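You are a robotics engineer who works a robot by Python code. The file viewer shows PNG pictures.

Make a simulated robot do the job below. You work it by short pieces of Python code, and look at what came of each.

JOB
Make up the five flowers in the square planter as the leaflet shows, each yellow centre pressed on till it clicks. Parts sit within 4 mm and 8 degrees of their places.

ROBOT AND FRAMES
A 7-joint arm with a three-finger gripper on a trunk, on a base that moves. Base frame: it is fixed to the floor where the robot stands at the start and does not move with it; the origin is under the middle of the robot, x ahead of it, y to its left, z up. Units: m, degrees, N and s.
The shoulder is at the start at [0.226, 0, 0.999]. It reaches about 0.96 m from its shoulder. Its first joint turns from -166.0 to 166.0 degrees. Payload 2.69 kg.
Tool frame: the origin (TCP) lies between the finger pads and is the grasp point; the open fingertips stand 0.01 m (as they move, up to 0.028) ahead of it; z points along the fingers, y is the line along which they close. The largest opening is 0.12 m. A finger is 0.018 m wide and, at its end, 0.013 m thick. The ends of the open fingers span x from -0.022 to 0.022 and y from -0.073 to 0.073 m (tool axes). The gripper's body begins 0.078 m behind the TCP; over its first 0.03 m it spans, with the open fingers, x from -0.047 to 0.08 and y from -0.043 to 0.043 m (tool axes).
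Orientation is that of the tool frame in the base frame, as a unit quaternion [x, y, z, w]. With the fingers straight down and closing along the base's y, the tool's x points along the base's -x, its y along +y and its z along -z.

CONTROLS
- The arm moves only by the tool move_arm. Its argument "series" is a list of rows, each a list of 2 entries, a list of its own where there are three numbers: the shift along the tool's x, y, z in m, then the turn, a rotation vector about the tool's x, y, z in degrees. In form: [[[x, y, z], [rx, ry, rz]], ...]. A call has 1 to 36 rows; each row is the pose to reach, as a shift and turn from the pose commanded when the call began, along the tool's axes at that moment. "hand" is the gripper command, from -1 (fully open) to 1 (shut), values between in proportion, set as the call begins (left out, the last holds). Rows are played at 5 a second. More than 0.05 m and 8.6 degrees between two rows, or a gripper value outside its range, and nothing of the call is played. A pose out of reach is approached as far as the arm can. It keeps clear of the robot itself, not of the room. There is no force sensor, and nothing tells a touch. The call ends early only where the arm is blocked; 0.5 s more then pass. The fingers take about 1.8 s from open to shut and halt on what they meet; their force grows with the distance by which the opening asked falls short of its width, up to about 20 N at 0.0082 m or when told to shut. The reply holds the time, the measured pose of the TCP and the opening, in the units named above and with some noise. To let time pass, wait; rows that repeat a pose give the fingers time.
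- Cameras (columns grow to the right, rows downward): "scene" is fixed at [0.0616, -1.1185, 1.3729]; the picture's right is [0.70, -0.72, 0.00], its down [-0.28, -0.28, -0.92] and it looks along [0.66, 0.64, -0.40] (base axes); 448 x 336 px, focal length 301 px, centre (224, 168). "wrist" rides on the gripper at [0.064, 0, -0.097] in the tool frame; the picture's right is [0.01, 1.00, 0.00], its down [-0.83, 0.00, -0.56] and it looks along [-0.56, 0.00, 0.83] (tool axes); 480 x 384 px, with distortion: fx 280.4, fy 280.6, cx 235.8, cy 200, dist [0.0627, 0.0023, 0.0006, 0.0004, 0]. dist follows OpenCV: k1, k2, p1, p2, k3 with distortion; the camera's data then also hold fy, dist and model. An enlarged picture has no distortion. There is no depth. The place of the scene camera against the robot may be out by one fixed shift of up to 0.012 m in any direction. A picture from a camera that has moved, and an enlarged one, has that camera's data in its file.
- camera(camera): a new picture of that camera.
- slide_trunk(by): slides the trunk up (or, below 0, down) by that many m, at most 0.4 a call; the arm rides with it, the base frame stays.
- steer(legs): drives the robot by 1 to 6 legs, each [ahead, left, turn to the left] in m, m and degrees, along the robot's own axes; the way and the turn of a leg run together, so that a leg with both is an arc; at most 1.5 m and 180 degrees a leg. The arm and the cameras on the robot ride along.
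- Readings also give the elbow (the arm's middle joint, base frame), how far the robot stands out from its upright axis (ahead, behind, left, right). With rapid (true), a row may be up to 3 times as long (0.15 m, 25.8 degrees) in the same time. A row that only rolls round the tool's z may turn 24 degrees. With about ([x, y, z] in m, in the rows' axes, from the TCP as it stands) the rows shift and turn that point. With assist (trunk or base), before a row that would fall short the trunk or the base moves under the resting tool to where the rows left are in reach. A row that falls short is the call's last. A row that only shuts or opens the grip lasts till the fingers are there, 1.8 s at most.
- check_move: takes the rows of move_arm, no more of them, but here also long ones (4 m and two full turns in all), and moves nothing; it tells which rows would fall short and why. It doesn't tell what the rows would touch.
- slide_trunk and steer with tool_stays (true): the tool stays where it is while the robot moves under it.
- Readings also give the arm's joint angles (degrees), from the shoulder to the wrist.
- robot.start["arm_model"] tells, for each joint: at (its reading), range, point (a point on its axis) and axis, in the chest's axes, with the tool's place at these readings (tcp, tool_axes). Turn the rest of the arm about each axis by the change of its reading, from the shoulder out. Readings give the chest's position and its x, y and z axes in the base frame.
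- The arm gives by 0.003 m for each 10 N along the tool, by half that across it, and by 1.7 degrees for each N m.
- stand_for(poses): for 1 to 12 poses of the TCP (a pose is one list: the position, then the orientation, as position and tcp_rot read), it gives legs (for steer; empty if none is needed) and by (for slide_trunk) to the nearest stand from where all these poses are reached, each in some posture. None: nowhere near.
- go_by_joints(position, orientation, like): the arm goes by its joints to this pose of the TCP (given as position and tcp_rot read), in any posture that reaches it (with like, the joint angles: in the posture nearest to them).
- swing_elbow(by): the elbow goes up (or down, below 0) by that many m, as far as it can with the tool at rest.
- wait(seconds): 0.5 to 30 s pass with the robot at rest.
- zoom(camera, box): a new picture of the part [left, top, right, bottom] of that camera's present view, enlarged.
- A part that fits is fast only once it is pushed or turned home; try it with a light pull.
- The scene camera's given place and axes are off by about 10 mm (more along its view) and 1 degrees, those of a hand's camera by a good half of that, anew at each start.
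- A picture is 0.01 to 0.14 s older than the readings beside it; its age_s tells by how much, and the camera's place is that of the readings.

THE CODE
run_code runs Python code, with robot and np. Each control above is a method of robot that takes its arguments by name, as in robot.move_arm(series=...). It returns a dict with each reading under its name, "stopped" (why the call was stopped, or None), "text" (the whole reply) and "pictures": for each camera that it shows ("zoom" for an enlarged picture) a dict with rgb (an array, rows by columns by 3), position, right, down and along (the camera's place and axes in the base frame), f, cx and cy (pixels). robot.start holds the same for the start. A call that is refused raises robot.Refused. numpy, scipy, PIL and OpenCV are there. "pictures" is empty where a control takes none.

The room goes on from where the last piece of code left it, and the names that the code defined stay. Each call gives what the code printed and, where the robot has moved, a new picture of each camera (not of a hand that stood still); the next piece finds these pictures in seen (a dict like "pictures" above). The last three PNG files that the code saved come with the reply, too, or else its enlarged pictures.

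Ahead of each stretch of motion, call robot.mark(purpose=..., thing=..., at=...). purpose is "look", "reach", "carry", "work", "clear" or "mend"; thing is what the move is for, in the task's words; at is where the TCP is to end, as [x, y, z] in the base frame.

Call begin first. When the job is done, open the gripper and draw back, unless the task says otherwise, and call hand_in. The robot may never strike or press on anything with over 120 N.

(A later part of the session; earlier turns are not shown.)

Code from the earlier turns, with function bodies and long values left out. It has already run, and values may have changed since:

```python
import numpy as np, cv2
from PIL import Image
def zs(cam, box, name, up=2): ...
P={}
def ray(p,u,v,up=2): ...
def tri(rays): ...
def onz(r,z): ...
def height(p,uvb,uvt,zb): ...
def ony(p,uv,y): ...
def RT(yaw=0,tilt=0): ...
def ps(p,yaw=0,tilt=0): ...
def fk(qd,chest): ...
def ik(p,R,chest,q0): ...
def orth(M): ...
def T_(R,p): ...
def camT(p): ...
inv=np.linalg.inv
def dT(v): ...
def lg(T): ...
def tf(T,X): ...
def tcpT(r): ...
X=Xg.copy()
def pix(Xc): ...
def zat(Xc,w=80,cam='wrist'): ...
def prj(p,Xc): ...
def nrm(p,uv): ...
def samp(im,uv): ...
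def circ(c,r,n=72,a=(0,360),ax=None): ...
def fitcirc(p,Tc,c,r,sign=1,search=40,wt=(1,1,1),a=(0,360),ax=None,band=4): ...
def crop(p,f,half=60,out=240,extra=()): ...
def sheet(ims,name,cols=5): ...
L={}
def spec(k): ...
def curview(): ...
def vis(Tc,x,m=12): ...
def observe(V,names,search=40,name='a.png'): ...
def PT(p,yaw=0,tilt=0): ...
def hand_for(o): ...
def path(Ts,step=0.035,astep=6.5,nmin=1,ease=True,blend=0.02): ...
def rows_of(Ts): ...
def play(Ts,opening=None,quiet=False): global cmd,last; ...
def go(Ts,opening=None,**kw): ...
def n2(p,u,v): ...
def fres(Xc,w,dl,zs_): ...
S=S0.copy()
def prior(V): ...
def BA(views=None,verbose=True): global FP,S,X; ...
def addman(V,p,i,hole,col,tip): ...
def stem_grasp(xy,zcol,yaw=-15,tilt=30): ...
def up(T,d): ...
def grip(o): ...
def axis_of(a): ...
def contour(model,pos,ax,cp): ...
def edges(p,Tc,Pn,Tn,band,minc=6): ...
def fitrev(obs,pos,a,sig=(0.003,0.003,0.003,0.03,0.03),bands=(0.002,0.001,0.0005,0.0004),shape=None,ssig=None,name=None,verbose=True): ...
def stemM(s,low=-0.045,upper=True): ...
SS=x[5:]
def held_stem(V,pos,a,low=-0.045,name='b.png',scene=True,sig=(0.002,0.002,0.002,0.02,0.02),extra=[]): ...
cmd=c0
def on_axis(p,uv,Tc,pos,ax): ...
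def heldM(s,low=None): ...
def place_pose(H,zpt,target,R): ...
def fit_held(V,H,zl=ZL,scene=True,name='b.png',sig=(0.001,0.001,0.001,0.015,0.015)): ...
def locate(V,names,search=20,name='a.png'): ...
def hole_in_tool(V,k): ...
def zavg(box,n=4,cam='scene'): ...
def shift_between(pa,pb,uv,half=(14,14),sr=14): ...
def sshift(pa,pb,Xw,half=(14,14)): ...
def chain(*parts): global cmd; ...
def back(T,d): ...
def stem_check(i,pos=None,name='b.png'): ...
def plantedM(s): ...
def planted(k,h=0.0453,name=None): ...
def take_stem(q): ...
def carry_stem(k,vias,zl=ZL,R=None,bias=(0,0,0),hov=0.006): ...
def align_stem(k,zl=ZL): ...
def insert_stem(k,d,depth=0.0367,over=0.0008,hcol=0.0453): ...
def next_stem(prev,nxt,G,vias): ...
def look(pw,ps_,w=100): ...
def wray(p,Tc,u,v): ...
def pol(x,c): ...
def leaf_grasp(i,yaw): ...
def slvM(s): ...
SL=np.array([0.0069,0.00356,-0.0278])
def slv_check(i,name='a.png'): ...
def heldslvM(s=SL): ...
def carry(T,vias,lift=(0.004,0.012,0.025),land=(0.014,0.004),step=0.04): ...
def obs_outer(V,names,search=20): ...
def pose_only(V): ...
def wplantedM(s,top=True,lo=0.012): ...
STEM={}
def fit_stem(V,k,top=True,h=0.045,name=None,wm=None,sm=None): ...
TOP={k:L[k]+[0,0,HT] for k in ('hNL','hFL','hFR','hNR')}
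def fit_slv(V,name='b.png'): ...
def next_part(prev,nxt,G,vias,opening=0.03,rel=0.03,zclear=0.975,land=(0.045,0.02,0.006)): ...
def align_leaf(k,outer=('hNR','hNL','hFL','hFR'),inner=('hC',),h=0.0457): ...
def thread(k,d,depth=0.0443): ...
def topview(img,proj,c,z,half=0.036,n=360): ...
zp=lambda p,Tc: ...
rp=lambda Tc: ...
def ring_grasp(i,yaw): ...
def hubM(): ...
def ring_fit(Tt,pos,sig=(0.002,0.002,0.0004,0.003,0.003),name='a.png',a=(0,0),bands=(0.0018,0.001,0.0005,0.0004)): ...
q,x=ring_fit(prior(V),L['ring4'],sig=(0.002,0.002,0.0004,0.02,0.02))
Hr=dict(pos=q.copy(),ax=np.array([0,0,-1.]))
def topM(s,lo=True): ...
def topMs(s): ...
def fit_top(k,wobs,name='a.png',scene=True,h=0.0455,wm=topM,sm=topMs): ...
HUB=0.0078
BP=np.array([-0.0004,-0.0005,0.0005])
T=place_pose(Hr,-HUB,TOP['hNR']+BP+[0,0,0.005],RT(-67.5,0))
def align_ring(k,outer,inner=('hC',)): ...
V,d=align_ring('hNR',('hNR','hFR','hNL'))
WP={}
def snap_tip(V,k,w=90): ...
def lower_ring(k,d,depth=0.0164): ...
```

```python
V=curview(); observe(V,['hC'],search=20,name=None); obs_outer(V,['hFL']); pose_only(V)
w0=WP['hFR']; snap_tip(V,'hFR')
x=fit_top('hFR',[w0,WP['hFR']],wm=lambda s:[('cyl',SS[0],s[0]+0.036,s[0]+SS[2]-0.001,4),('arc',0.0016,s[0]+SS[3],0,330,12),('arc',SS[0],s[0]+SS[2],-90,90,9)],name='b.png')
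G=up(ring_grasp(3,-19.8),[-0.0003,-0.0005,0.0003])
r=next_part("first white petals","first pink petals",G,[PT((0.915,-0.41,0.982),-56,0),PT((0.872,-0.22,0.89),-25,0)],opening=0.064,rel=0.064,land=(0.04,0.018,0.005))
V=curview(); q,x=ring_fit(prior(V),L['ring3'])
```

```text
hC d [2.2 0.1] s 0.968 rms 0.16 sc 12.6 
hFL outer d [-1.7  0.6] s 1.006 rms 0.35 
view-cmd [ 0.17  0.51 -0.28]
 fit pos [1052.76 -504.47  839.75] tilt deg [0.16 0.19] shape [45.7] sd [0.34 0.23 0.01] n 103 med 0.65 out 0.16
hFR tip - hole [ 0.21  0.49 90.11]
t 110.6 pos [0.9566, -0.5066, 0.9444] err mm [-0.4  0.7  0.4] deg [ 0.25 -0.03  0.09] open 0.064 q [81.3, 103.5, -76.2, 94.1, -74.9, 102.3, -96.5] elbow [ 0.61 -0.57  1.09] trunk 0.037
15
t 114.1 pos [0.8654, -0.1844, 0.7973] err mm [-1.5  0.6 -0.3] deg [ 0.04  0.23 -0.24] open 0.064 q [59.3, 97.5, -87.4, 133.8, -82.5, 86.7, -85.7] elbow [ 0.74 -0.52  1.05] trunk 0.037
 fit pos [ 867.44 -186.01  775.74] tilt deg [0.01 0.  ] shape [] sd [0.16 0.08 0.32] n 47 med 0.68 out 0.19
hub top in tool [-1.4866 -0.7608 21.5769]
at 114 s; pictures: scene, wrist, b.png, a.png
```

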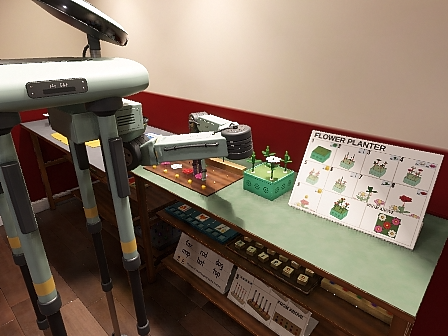

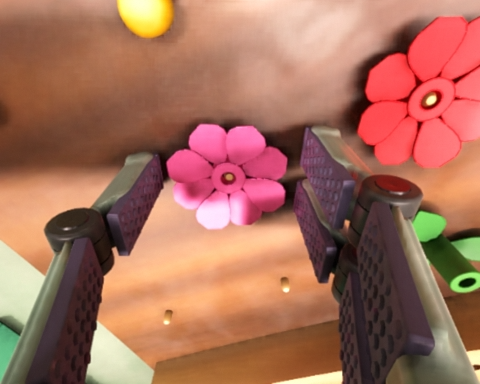

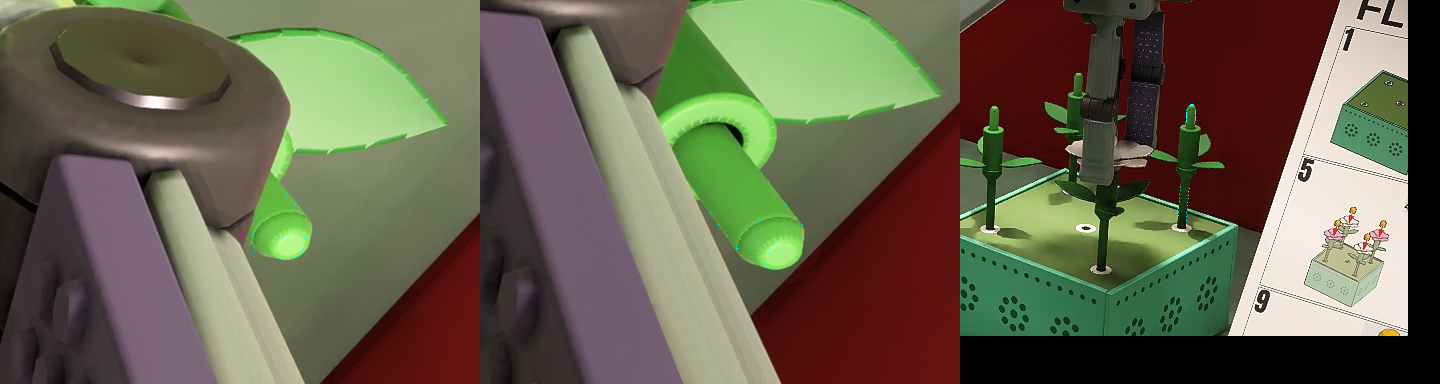

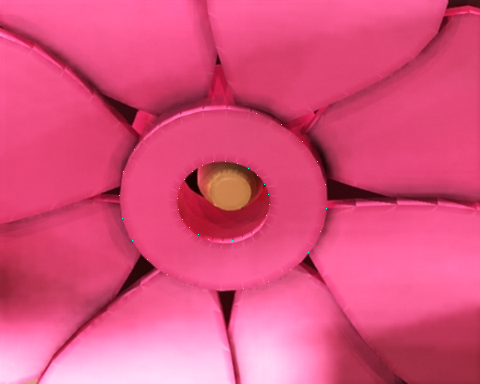

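```python
V['T']=up(prior(V),L['ring3']-x[:3]); Tc=V['T']@X
p=robot.zoom(camera='wrist',box=[330,10,480,175])['pictures']['zoom']
sheet([topview(p['rgb'],zp(p,Tc),L['ring2'],L['ring2'][2]+dz,n=500) for dz in (0.0025,0.0055)],'b.png')
r=grip(0.046)
V=curview(); q,x=ring_fit(prior(V),x[:3],sig=(0.002,0.002,0.0004,0.02,0.02),name=None)
Hr=dict(pos=q.copy(),ax=np.array([0,0,-1.]))
def ray1(p,Tc,u,v):
    d=Tc[:3,:3]@np.r_[nrm(p,[u,v]),1]; return Tc[:3,3].copy(),d/np.linalg.norm(d)
def tipdisc(p,Tc,k,search=None):
    """bright disc at the stem's tip"""
    c=L[k]+[0,0,0.09]; dep=tf(inv(Tc),c)[2]
    f=fitcirc(p,Tc,c,0.0015,-1,search=search or 0.0045*p['f']/dep,band=2.5); return f
def scene_tip(k,h=0.09):
    ps_=zat(tf(inv(S),L[k]+[0,0,h]),75,'scene'); ps_['sig']=0.35; best=None
    for sx in (-0.003,-0.0015,0,0.0015,0.003):
        m=[('cyl',SS[0],-0.0075,-0.003,8),('arc',0.0016,0,150,210,4)]
        x=fitrev([(ps_,S,m)],L[k]+[0,0,h]+sx*S[:3,0],[0,0],sig=(0.002,0.002,0.0003,0.001,0.001),verbose=False,bands=(0.0015,0.001,0.0005))
        Pn,Tn,_=contour(m,x[:3],axis_of(x[3:5]),S[:3,3]); E,N,ok=edges(ps_,S,Pn,Tn,1.5)
        e=np.abs(((prj(ps_,tf(inv(S),Pn))-E)*N).sum(1)); sc=np.sum(ok*np.exp(-e**2))
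        if best is None or sc>best[0]: best=(sc,x)
    return best[1][:3],ps_
def tip_from(k,wl,name='a.png'):
    ims=[];rays=[]
    for p,Tc in wl:
        f=tipdisc(p,Tc,k); ims.append(crop(p,f,half=50,out=300)); rays.append(ray1(p,Tc,*f['c']))
        print(' on plane',((onz(rays[-1],L[k][2]+0.09)-L[k])*1000).round(2),'s %.2f rms %.2f'%(f['s'],f['rms']))
    xs,ps_=scene_tip(k); u=prj(ps_,tf(inv(S),xs))[0]
    ims.append(crop(ps_,dict(c=u,E=np.array([u])),half=25,out=300)); rays.append(ray1(ps_,S,*u))
    t,e=tri(rays); print(k,'tip - hole',((t-L[k])*1000).round(2),e); sheet(ims,name); TOP[k]=t; return t
t=tip_from('hFR',[w0,WP['hFR']])
```

```text
t 115.1 pos [0.8653, -0.1844, 0.7973] err mm [-1.6  0.6 -0.3] deg [ 0.04  0.23 -0.24] open 0.0519 q [59.4, 97.5, -87.4, 133.8, -82.5, 86.7, -85.7] elbow [ 0.74 -0.52  1.05] trunk 0.037
 fit pos [ 867.67 -185.38  775.8 ] tilt deg [-0.41 -0.12] shape [] sd [0.15 0.07 0.3 ] n 47 med 0.55 out 0.15
hub top in tool [-1.5127 -0.0521 21.5099]
 on plane [ 0.41  0.59 90.  ] s 1.17 rms 0.57
 on plane [ 0.09  0.47 90.  ] s 1.23 rms 0.47
hFR tip - hole [ 0.28  0.52 89.92] [0.0002, 0.0001, 0.0001]
at 115 s; pictures: scene, wrist, b.png, a.png
```

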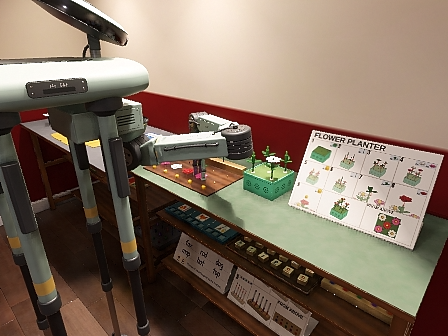

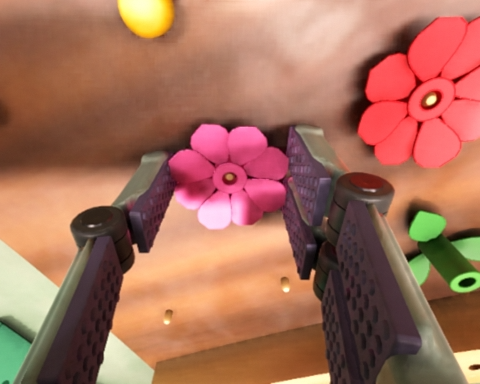

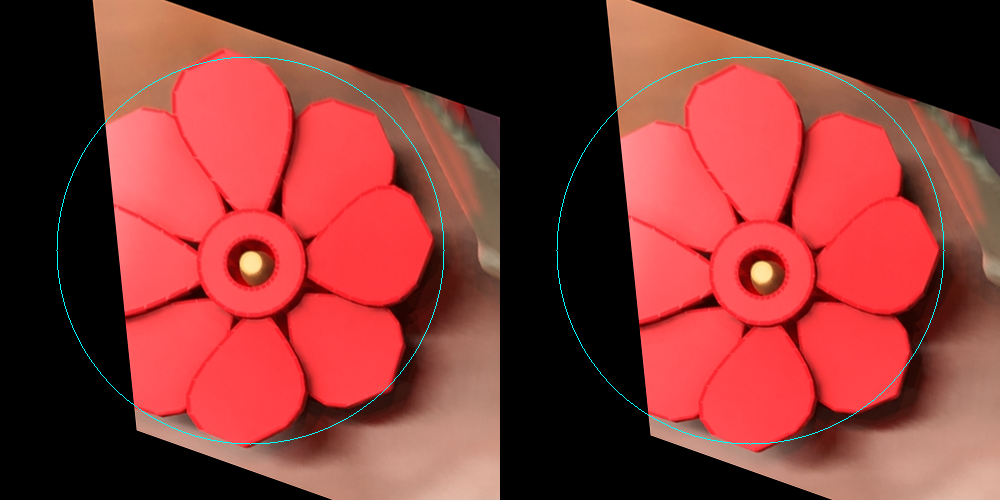

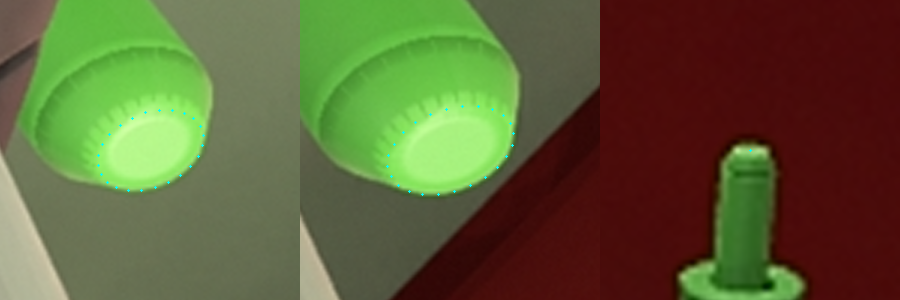

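```python
T=place_pose(Hr,-HUB,TOP['hFR']+BP+[0,0,0.005],RT(-21.9,0)); print(T[:3,3])
robot.mark(purpose="carry",thing="first pink petals",at=(T[:3,3]-[0,0,0.0216]).tolist())
r=carry(T,[PT((0.875,-0.215,0.9),-20,0),PT((0.935,-0.33,0.988),-21,0),up(T,[-0.015,0.02,0.02])],land=(0.009,0.002))
V,d=align_ring('hFR',('hFR','hFL'))
```

```text
[ 1.0513 -0.504   0.9645]
18
t 119.0 pos [1.0525, -0.5049, 0.9631] err mm [ 1.2 -0.9 -1.4] deg [ 0.07 -0.25  0.22] open 0.0519 q [64.4, 104.4, -78.0, 71.6, -79.7, 105.5, -148.3] elbow [ 0.71 -0.53  1.1 ] trunk 0.037
hFR outer d [ 5.7 -0.5] s 1.015 rms 0.37 
hFL outer d [ 5.2 -2. ] s 1.000 rms 0.35 
view-cmd [ 0.64 -1.02 -0.48]
 fit pos [1053.41 -505.61  942.6 ] tilt deg [-1.16  0.15] shape [] sd [0.14 0.07 0.26] n 48 med 0.48 out 0.10
hub top in tool [-1.5062 -0.015  21.4077]
tip - foot [-0.4848  1.4838 -5.1308]
at 119 s; pictures: scene, wrist, c.png
```

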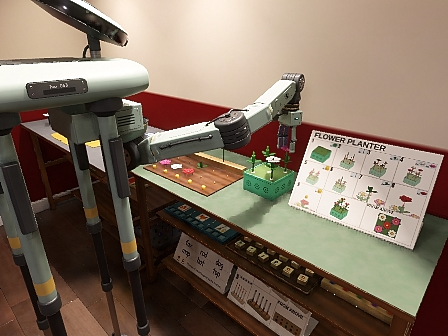

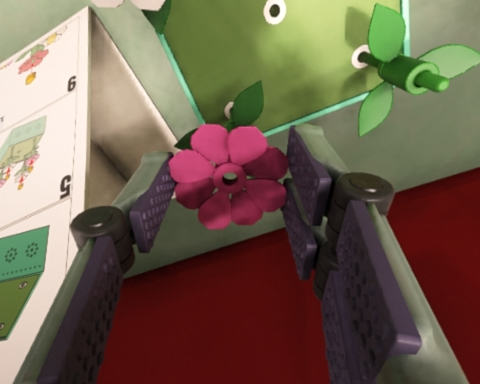

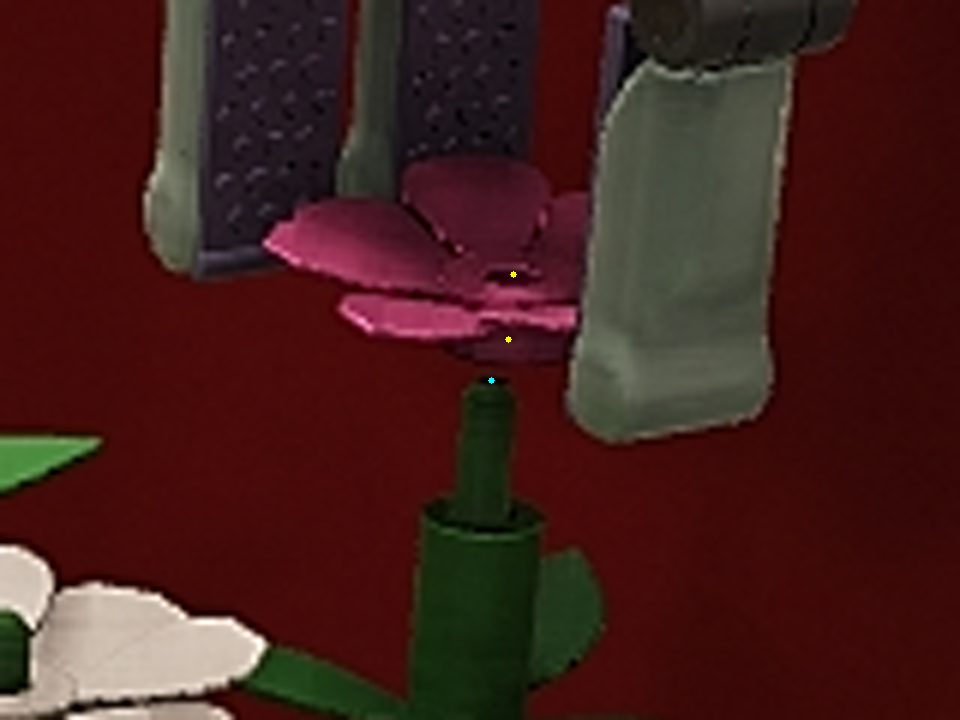

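```python
snap_tip(V,'hFL'); t=tip_from('hFL',[WP['hFL']])
lower_ring('hFR',d)
```

```text
on plane [-0.27  0.13 90.  ] s 0.93 rms 0.17
hFL tip - hole [-0.37  0.17 90.12] [0.0001, 0.0001]
t 120.6 pos [1.0509, -0.5016, 0.9444] err mm [0.2 1.2 1.4] deg [ 0.2  -0.16  0.11] open 0.0519 q [65.3, 102.8, -78.8, 74.1, -80.5, 103.9, -147.1] elbow [ 0.7  -0.54  1.08] trunk 0.037
at 121 s; pictures: scene, wrist, a.png, c.png
```

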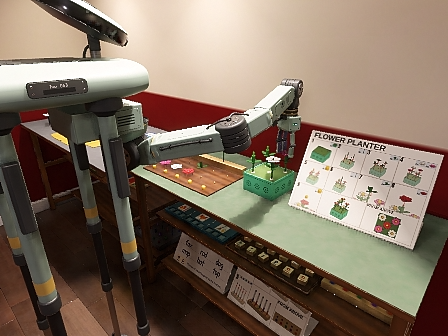

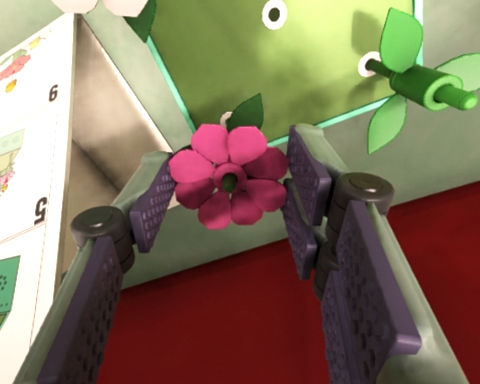

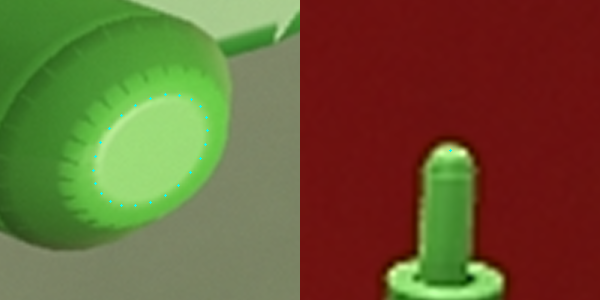

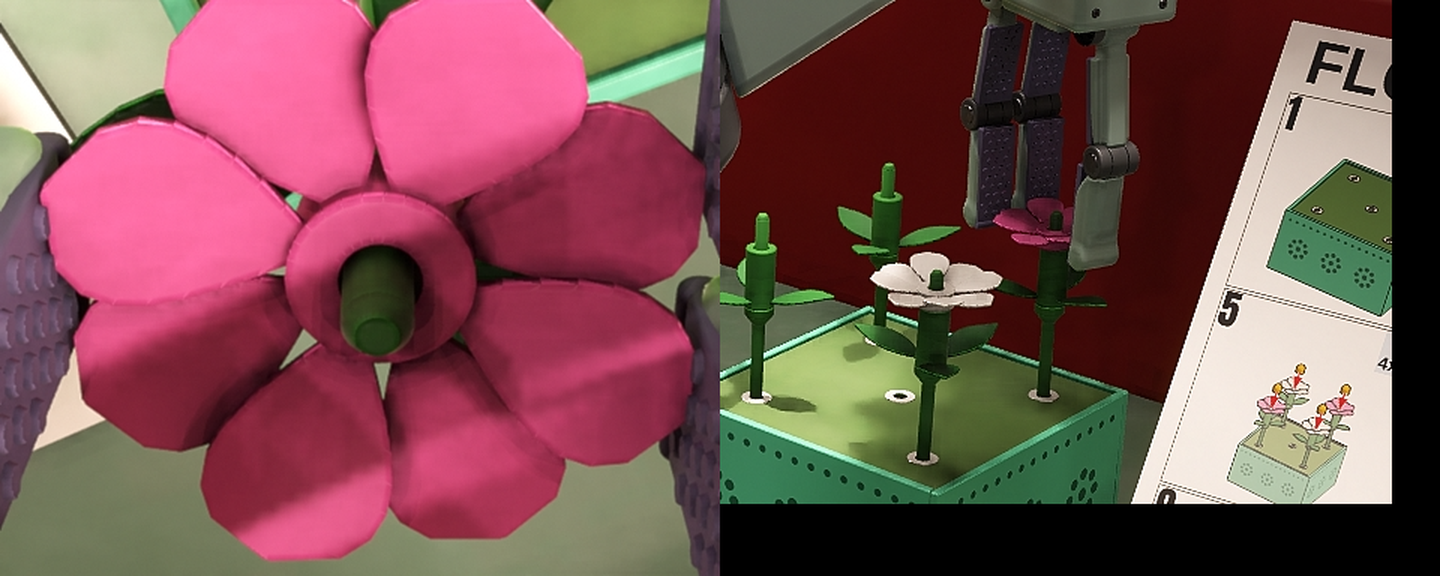

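```python
G=up(ring_grasp(1,1.5),[0.0002,-0.0006,0.0003])
r=next_part("first pink petals","second white petals",G,[PT((0.96,-0.33,0.982),-15,0),PT((0.865,-0.055,0.89),0,0)],opening=0.064,rel=0.064,land=(0.04,0.018,0.005))
V=curview(); q,x=ring_fit(prior(V),L['ring1'])
Tc=prior(V)@X; p=zat(tf(inv(Tc),x[:3]),170)
sheet([topview(p['rgb'],zp(p,Tc),x[:3],x[2]+dz,n=500) for dz in (0.0025,0.0055)],'b.png')
```

```text
t 121.4 pos [1.0508, -0.5016, 0.9442] err mm [0.1 1.2 0.8] deg [ 0.09 -0.13  0.11] open 0.0641 q [65.3, 102.8, -78.8, 74.2, -80.5, 103.9, -147.0] elbow [ 0.7  -0.54  1.08] trunk 0.037
20
t 125.9 pos [0.8571, -0.0162, 0.7985] err mm [0.5 1.4 1. ] deg [-0.    0.23 -0.01] open 0.0641 q [29.5, 104.3, -92.3, 124.5, -79.1, 80.1, -87.8] elbow [ 0.85 -0.37  1.09] trunk 0.037
 fit pos [855.77 -17.36 775.88] tilt deg [-0.05  0.02] shape [] sd [0.17 0.02 0.3 ] n 48 med 0.61 out 0.12
hub top in tool [ 1.1218 -0.7039 21.5143]
at 126 s; pictures: scene, wrist, a.png, b.png
```

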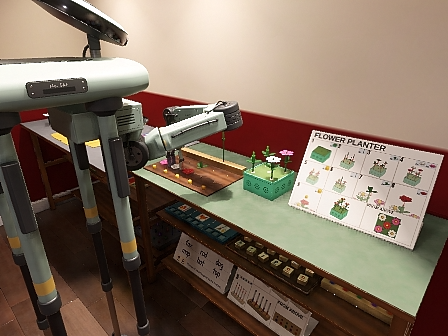

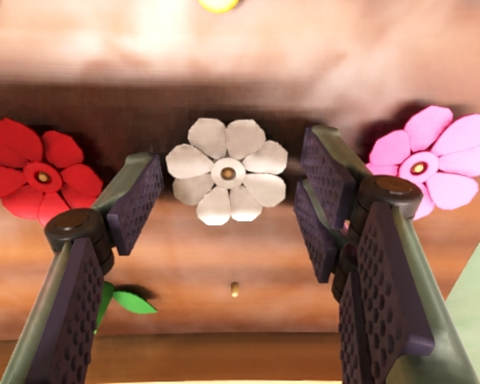

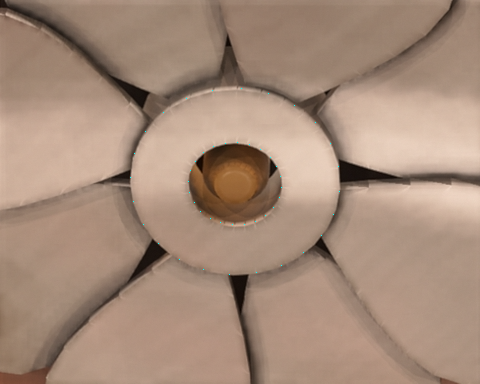

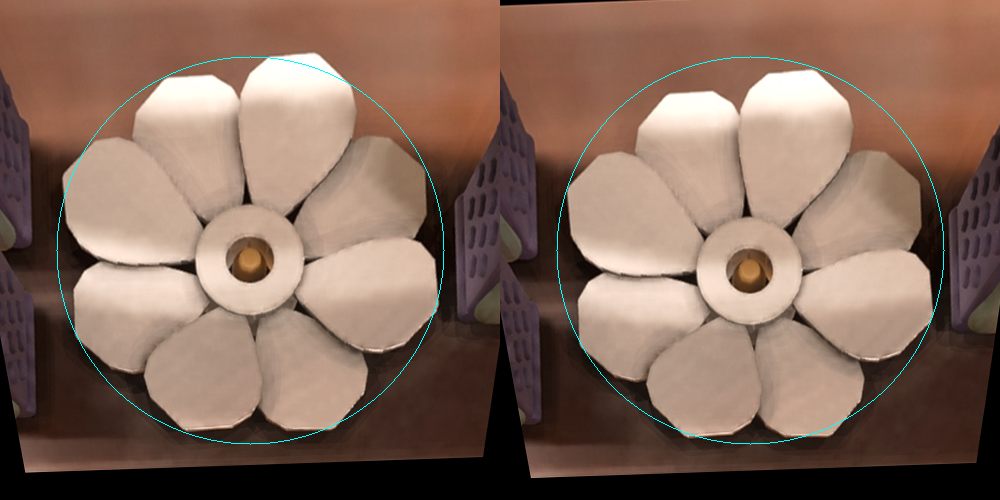

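```python
r=grip(0.046)
V=curview(); q,x=ring_fit(prior(V),x[:3],sig=(0.002,0.002,0.0004,0.02,0.02),name=None)
Hr=dict(pos=q.copy(),ax=np.array([0,0,-1.]))
BP=np.array([-0.0005,0.0,0.0005])
T=place_pose(Hr,-HUB,TOP['hFL']+BP+[0,0,0.005],RT(-22.3,0)); print(T[:3,3])
robot.mark(purpose="carry",thing="second white petals",at=(T[:3,3]-[0,0,0.0216]).tolist())
r=carry(T,[PT((0.865,-0.055,0.9),0,0),PT((0.94,-0.26,0.99),-13,0),up(T,[-0.018,0.02,0.02])],land=(0.009,0.002))
V,d=align_ring('hFL',('hFR','hFL'))
```

```text
t 126.9 pos [0.8571, -0.0163, 0.7985] err mm [0.5 1.3 1. ] deg [-0.    0.23 -0.01] open 0.0521 q [29.5, 104.3, -92.3, 124.5, -79.1, 80.1, -87.8] elbow [ 0.85 -0.37  1.09] trunk 0.037
 fit pos [855.87 -16.77 775.8 ] tilt deg [-0.39  0.14] shape [] sd [0.16 0.02 0.29] n 48 med 0.51 out 0.15
hub top in tool [ 1.0127 -0.0554 21.6368]
[ 1.0519 -0.4107  0.9648]
19
t 131.0 pos [1.0529, -0.4093, 0.9641] err mm [ 1.   1.4 -0.7] deg [0.16 0.2  0.15] open 0.0521 q [61.2, 105.4, -77.2, 81.4, -76.0, 104.6, -134.2] elbow [ 0.72 -0.52  1.1 ] trunk 0.037
hFR outer d [ 1.9 -3.4] s 0.997 rms 0.42 
hFL outer d [ 3.3 -4. ] s 1.000 rms 0.47 
hC d [  1.8 -13.5] s 0.975 rms 0.15 sc 13.4 
view-cmd [ 0.22  0.33 -0.69]
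 fit pos [1051.2  -409.98  942.43] tilt deg [0.01 0.48] shape [] sd [0.12 0.06 0.24] n 48 med 0.53 out 0.19
hub top in tool [ 0.9374 -0.0325 21.6999]
tip - foot [ 0.2495 -0.3213 -4.752 ]
at 131 s; pictures: scene, wrist, c.png
```

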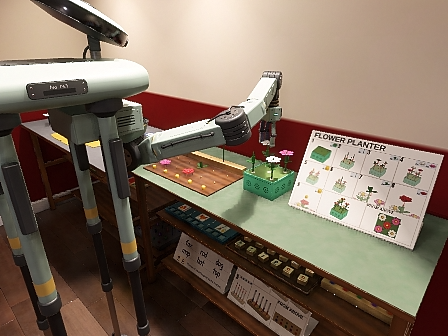

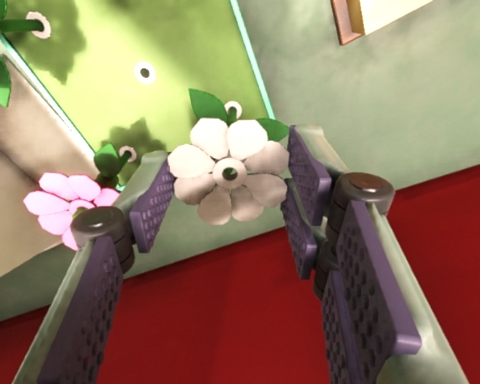

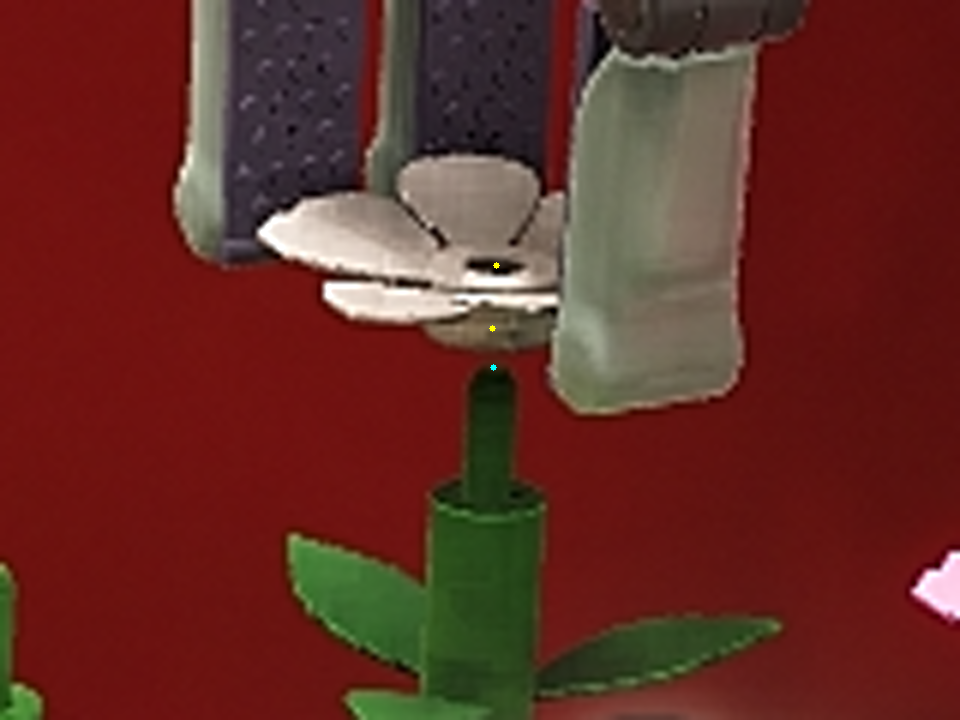

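```python
lower_ring('hFL',d,depth=0.016)
```

```text
t 132.5 pos [1.053, -0.4103, 0.9442] err mm [0.7 0.8 0.1] deg [0.16 0.2  0.15] open 0.0521 q [61.6, 103.9, -78.4, 82.8, -77.2, 103.0, -133.8] elbow [ 0.72 -0.52  1.09] trunk 0.037
at 133 s; pictures: scene, wrist, c.png
```

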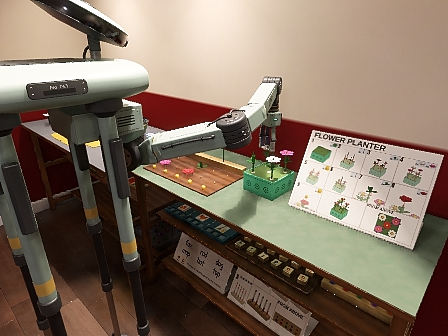

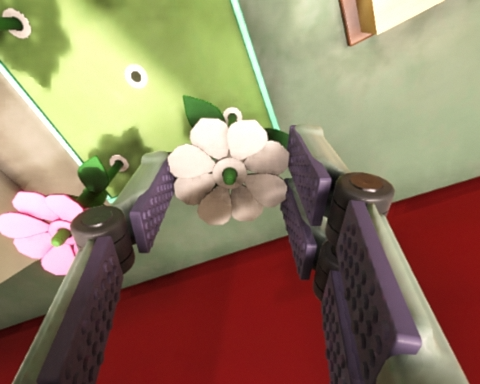

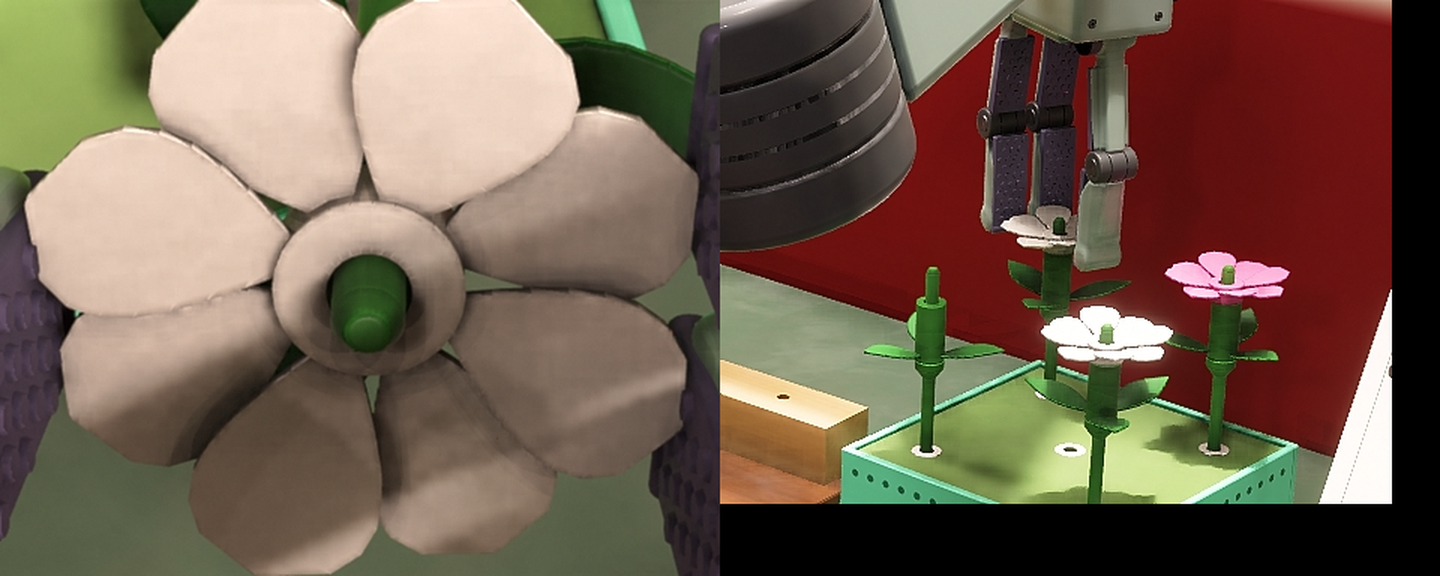

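```python
G=up(ring_grasp(0,-5.6),[-0.0002,-0.0009,0.0003])
r=next_part("second white petals","second pink petals",G,[PT((0.955,-0.27,0.982),-17,0),PT((0.86,0.025,0.89),-7,0)],opening=0.064,rel=0.064,land=(0.04,0.018,0.005))
V=curview(); q,x=ring_fit(prior(V),L['ring0'])
Tc=prior(V)@X; p=zat(tf(inv(Tc),x[:3]),170)
sheet([topview(p['rgb'],zp(p,Tc),x[:3],x[2]+dz,n=500) for dz in (0.0025,0.0055)],'b.png')
xs,ps_=scene_tip('hNL'); print((xs-L['hNL'])*1000,(xs-L['hNL'])@S[:3,0]*1000)
```

```text
t 133.1 pos [1.0528, -0.4102, 0.9444] err mm [ 0.5  0.9 -0.1] deg [0.16 0.2  0.15] open 0.0643 q [61.6, 103.9, -78.3, 82.9, -77.1, 103.0, -133.8] elbow [ 0.72 -0.52  1.09] trunk 0.037
20
t 137.4 pos [0.851, 0.0672, 0.7961] err mm [ 0.2  1.2 -1.5] deg [-0.22  0.24 -0.13] open 0.0643 q [15.2, 103.1, -93.2, 115.4, -79.2, 81.7, -75.4] elbow [ 0.87 -0.29  1.08] trunk 0.037
 fit pos [850.86  66.66 775.78] tilt deg [-0.02 -0.03] shape [] sd [0.15 0.03 0.27] n 48 med 0.54 out 0.19
hub top in tool [ 0.09    0.0186 20.7334]
[-0.2392  0.4381 90.0198] -0.5337643920221244
at 137 s; pictures: scene, wrist, a.png, b.png
```

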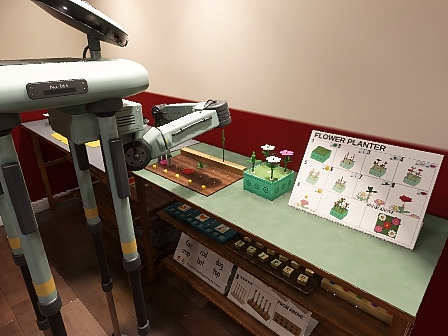

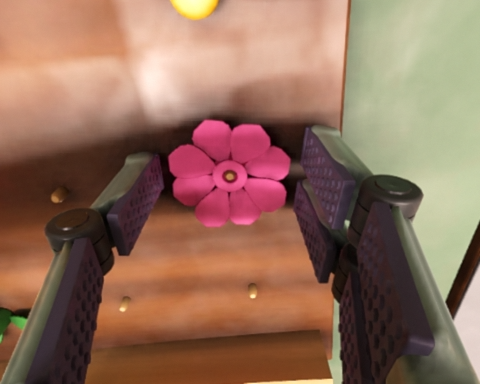

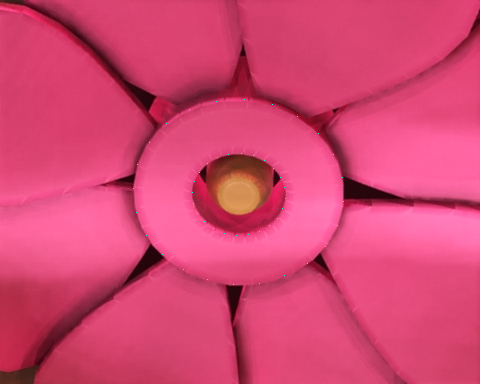

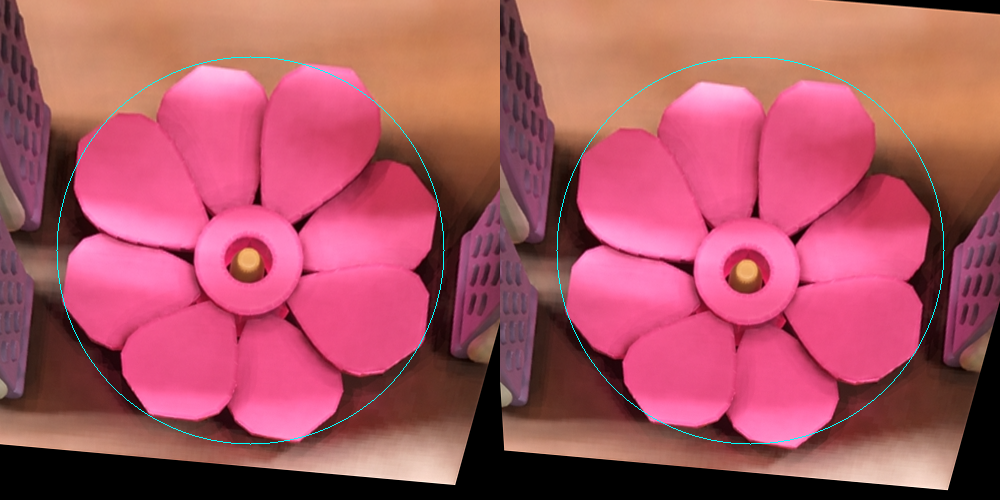

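```python
r=grip(0.046)
V=curview(); q,x=ring_fit(prior(V),x[:3],sig=(0.002,0.002,0.0004,0.02,0.02),name=None)
Hr=dict(pos=q.copy(),ax=np.array([0,0,-1.]))
robot.mark(purpose="carry",thing="second pink petals",at=[0.957,-0.411,0.943])
Ts=chain([up(cmd,z) for z in (0.004,0.012,0.025)],([PT((0.854,0.03,0.89),-7,0),PT((0.872,-0.25,0.972),-17,0),PT((0.893,-0.386,0.974),-21.9,0)],dict(step=0.04)))
r=play(Ts)
V=curview(); obs_outer(V,['hNR','hFL','hFR']); observe(V,['hC'],search=20,name=None); pose_only(V)
snap_tip(V,'hNL'); t=tip_from('hNL',[WP['hNL']])
```

```text
t 138.8 pos [0.8509, 0.0672, 0.7963] err mm [ 0.1  1.2 -1.3] deg [ 0.01  0.23 -0.02] open 0.0521 q [15.2, 103.1, -93.2, 115.4, -79.2, 81.7, -75.4] elbow [ 0.87 -0.29  1.08] trunk 0.037
 fit pos [850.78  66.69 775.83] tilt deg [-0.32 -0.79] shape [] sd [0.15 0.03 0.28] n 48 med 0.73 out 0.15
hub top in tool [ 0.1111 -0.0111 20.8256]
t 142.7 pos [0.8919, -0.3852, 0.9742] err mm [-1.1  0.8  0.2] deg [-0.25 -0.07 -0.11] open 0.0521 q [84.3, 107.9, -68.0, 114.4, -64.2, 101.6, -121.9] elbow [ 0.59 -0.57  1.12] trunk 0.037
hNR outer d [16.3 20.8] s 1.093 rms 0.95 REJ
hFL outer d [-0.9  3. ] s 1.003 rms 0.23 
hFR outer d [-1.1  2.8] s 1.003 rms 0.27 
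hC d [-19.9 -20.9] s 1.154 rms 1.24 sc 0.6 REJ
view-cmd [-0.9   0.55 -0.59]
 on plane [-0.83  0.31 90.  ] s 1.03 rms 0.42
hNL tip - hole [-0.68  0.23 90.07] [0.0002, 0.0002]
at 143 s; pictures: scene, wrist, a.png
```

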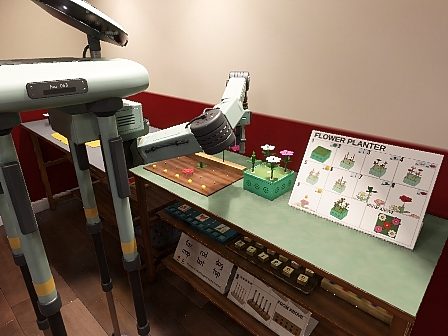

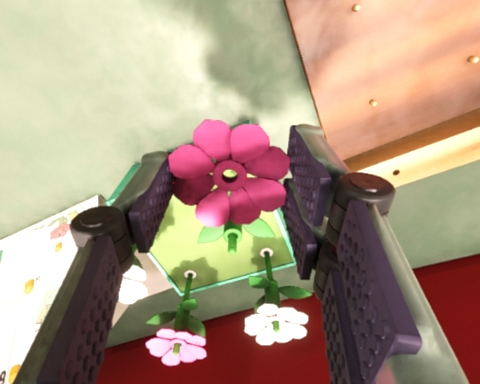

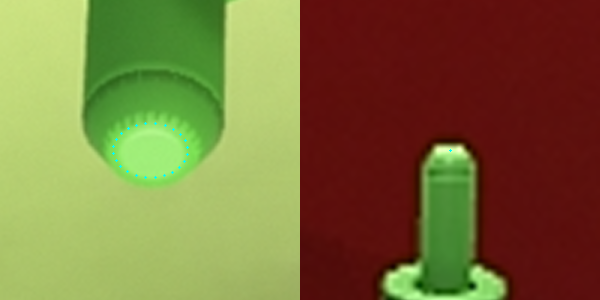

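```python
snap_tip(V,'hFL',80); snap_tip(V,'hFR',80)
T=place_pose(Hr,-HUB,TOP['hNL']+[0,-0.0004,0.0055],RT(-21.9,0))
r=play(chain(([up(T,[-0.008,0.003,0.008])],dict(step=0.03)),[up(T,0.002),T]))
V,d=align_ring('hNL',('hNR','hFL','hNL'))
```

```text
t 144.1 pos [0.9589, -0.4097, 0.964] err mm [1.8 2.  0.1] deg [-0.25 -0.07 -0.11] open 0.0521 q [76.4, 107.1, -73.8, 101.8, -69.7, 101.8, -128.2] elbow [ 0.64 -0.56  1.12] trunk 0.037
hNR outer d [-2.2  1.5] s 1.004 rms 0.41 
hFL outer d [10.3 15.2] s 0.994 rms 1.49 REJ
hNL outer d [2.7 1.7] s 0.918 rms 1.45 REJ
hC d [ 20.2 -19.3] s 1.088 rms 1.40 sc 3.0 REJ
view-cmd [ 0.66  1.02 -0.37]
 fit pos [ 957.68 -410.77  942.78] tilt deg [-0.64  0.04] shape [] sd [0.13 0.06 0.25] n 48 med 0.38 out 0.12
hub top in tool [ 0.0903 -0.0305 20.7752]
tip - foot [-0.7619 -0.5138 -5.1841]
at 144 s; pictures: scene, wrist, c.png
```

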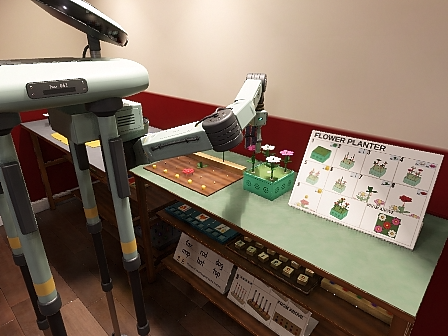

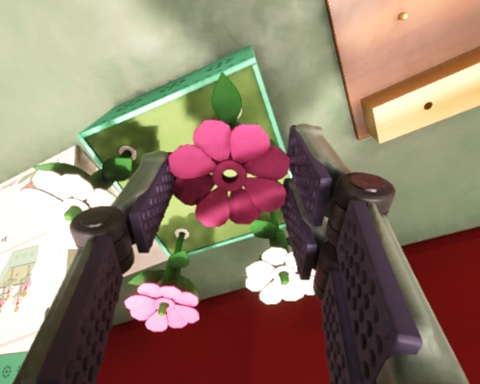

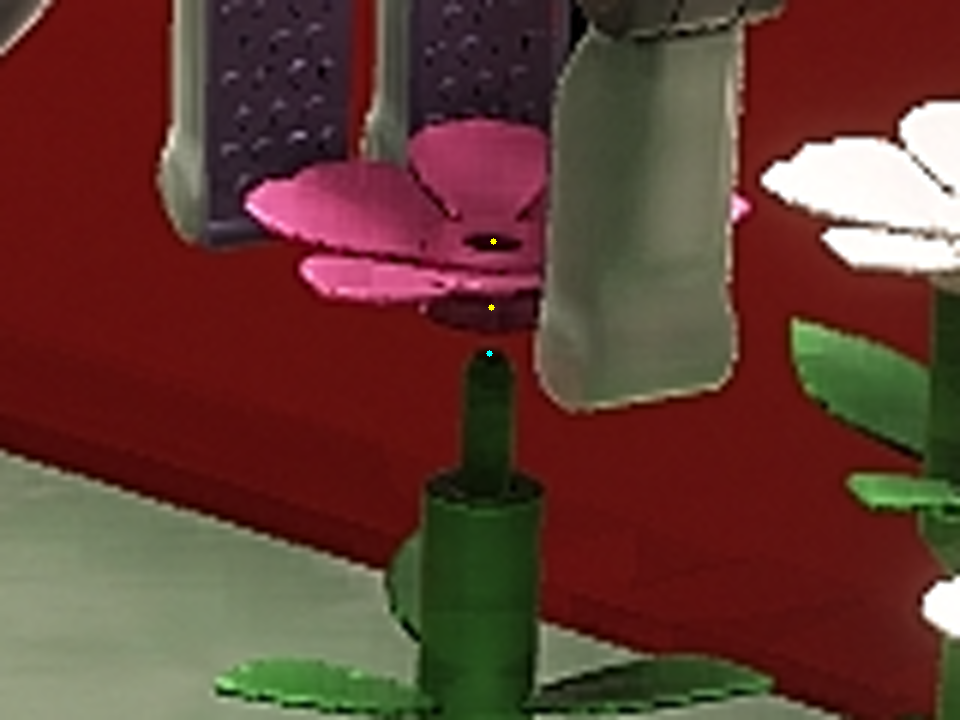

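```python
lower_ring('hNL',d,depth=0.016)
```

```text
t 145.6 pos [0.9573, -0.4118, 0.9426] err mm [ 0.7  0.5 -0.1] deg [-0.25 -0.07 -0.11] open 0.0521 q [76.9, 105.4, -75.4, 103.5, -71.4, 100.2, -127.9] elbow [ 0.64 -0.56  1.1 ] trunk 0.037
at 146 s; pictures: scene, wrist, c.png
```

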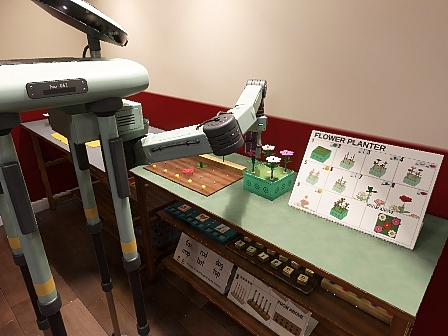

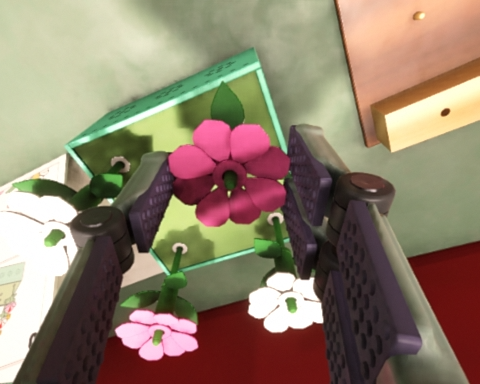

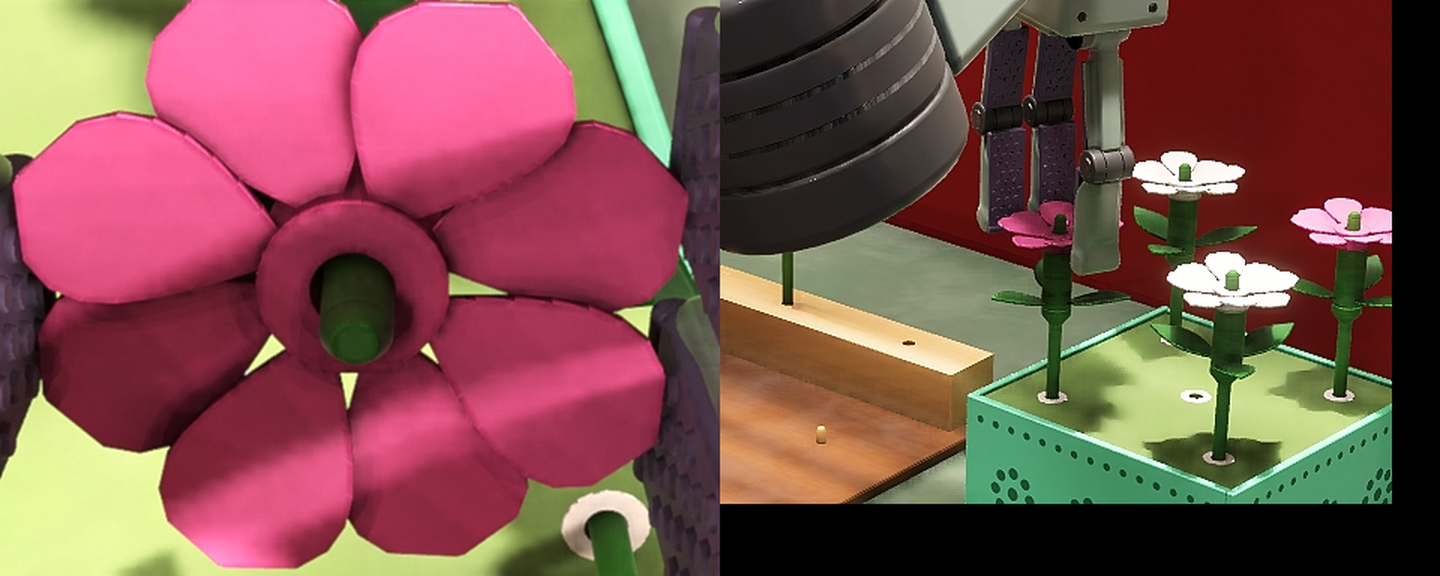

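```python
ZTRAY=L['slv2'][2]+SL[2]
def capM(s): return [('cyl',s[0],0.001,s[1]-0.001,8),('arc',s[0],0,-70,70,11),('arc',s[2],s[3],140,220,5)]
CAP={}
for i,(k,uv) in enumerate([('s2',(173,275)),('s2',(304,331)),('s2',(445,391)),('s2',(596,456)),('s3',(341,466))]):
    c=onz(wray(P[k],S,*uv),ZTRAY); P[k]['sig']=0.4
    x=fitrev([(P[k],S,capM)],c,[0,0],sig=(0.002,0.002,0.00001,1e-4,1e-4),shape=[0.008,0.012,0.004,0.017],ssig=[0.001,1e-5,1e-5,0.002]); CAP[i]=x[:3]
p,Tc=P['cap4']
im=topview(p['rgb'],zp(p,Tc),CAP[4],ZTRAY,half=0.02,n=500)
p2=zat(tf(inv(S),CAP[4]+[0,0,0.008]),75,'scene'); p2=P['s3']; u=prj(p2,tf(inv(S),CAP[4]+[0,0,0.008]))[0]
E=np.vstack([prj(p2,tf(inv(S),circ(CAP[4]+[0,0,z],0.008,24))) for z in (0,0.012)])
im2=crop(p2,dict(c=u,E=np.repeat(E,3,0)),half=22,out=500)
sheet([p['rgb'],im,im2],'a.png')
V=curview(); obs_outer(V,['hFL','hFR','hNR']); pose_only(V)
for k in ('hFL','hFR'):
    snap_tip(V,k,80); t=tip_from(k,[WP[k]],name='b.png')
    pp,Tc=WP[k]; f=fitcirc(pp,Tc,t-[0,0,0.0088],0.00355,1,search=10,a=(90,270)); 
    o,dd=ray1(pp,Tc,*f['c']); tt=((t-o)[:2]@dd[:2])/(dd[:2]@dd[:2]); print('hub top below tip',((o+tt*dd)-t)*1000,f['s'],f['rms'])
Image.fromarray(WP['hFL'][0]['rgb']).save('c.png')
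```

```text
fit pos [782.93  62.3  767.84] tilt deg [-0.  0.] shape [ 7.77 12.    4.   13.71] sd [0.19 0.31 0.01] n 32 med 0.30 out 0.06
 fit pos [788.39 -21.51 767.84] tilt deg [ 0. -0.] shape [ 7.66 12.    4.   13.81] sd [0.24 0.34 0.01] n 32 med 0.44 out 0.06
 fit pos [ 793.82 -105.25  767.84] tilt deg [ 0. -0.] shape [ 7.79 12.    4.   13.95] sd [0.24 0.32 0.01] n 32 med 0.47 out 0.06
 fit pos [ 798.98 -189.24  767.84] tilt deg [ 0. -0.] shape [ 7.91 12.    4.   14.  ] sd [0.18 0.22 0.01] n 32 med 0.23 out 0.06
 fit pos [ 804.52 -272.72  767.84] tilt deg [ 0. -0.] shape [ 7.87 12.    4.   13.88] sd [0.18 0.2  0.01] n 32 med 0.27 out 0.03
hFL outer d [ 2.1 -1. ] s 1.002 rms 0.45 
hFR outer d [ 1.4 -1.6] s 1.006 rms 0.21 
hNR outer d [ 1.7 -2.6] s 1.007 rms 0.42 
view-cmd [ 0.78  0.03 -0.49]
 on plane [-4.75  5.27 90.  ] s 0.81 rms 0.82
hFL tip - hole [ 3.38  3.85 86.25] [0.0017, 0.0017]
hub top below tip [ 0.0368  0.2755 -8.5273] 1.1382666950527476 1.4930367430241414
 on plane [ 1.71  3.3  90.  ] s 0.83 rms 0.71
hFR tip - hole [ 3.21  2.1  88.53] [0.0004, 0.0004]
hub top below tip [-1.6973 -2.1912 -7.5625] 0.9799328230371368 0.09629608778373726
at 146 s; pictures: a.png, b.png, c.png
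```

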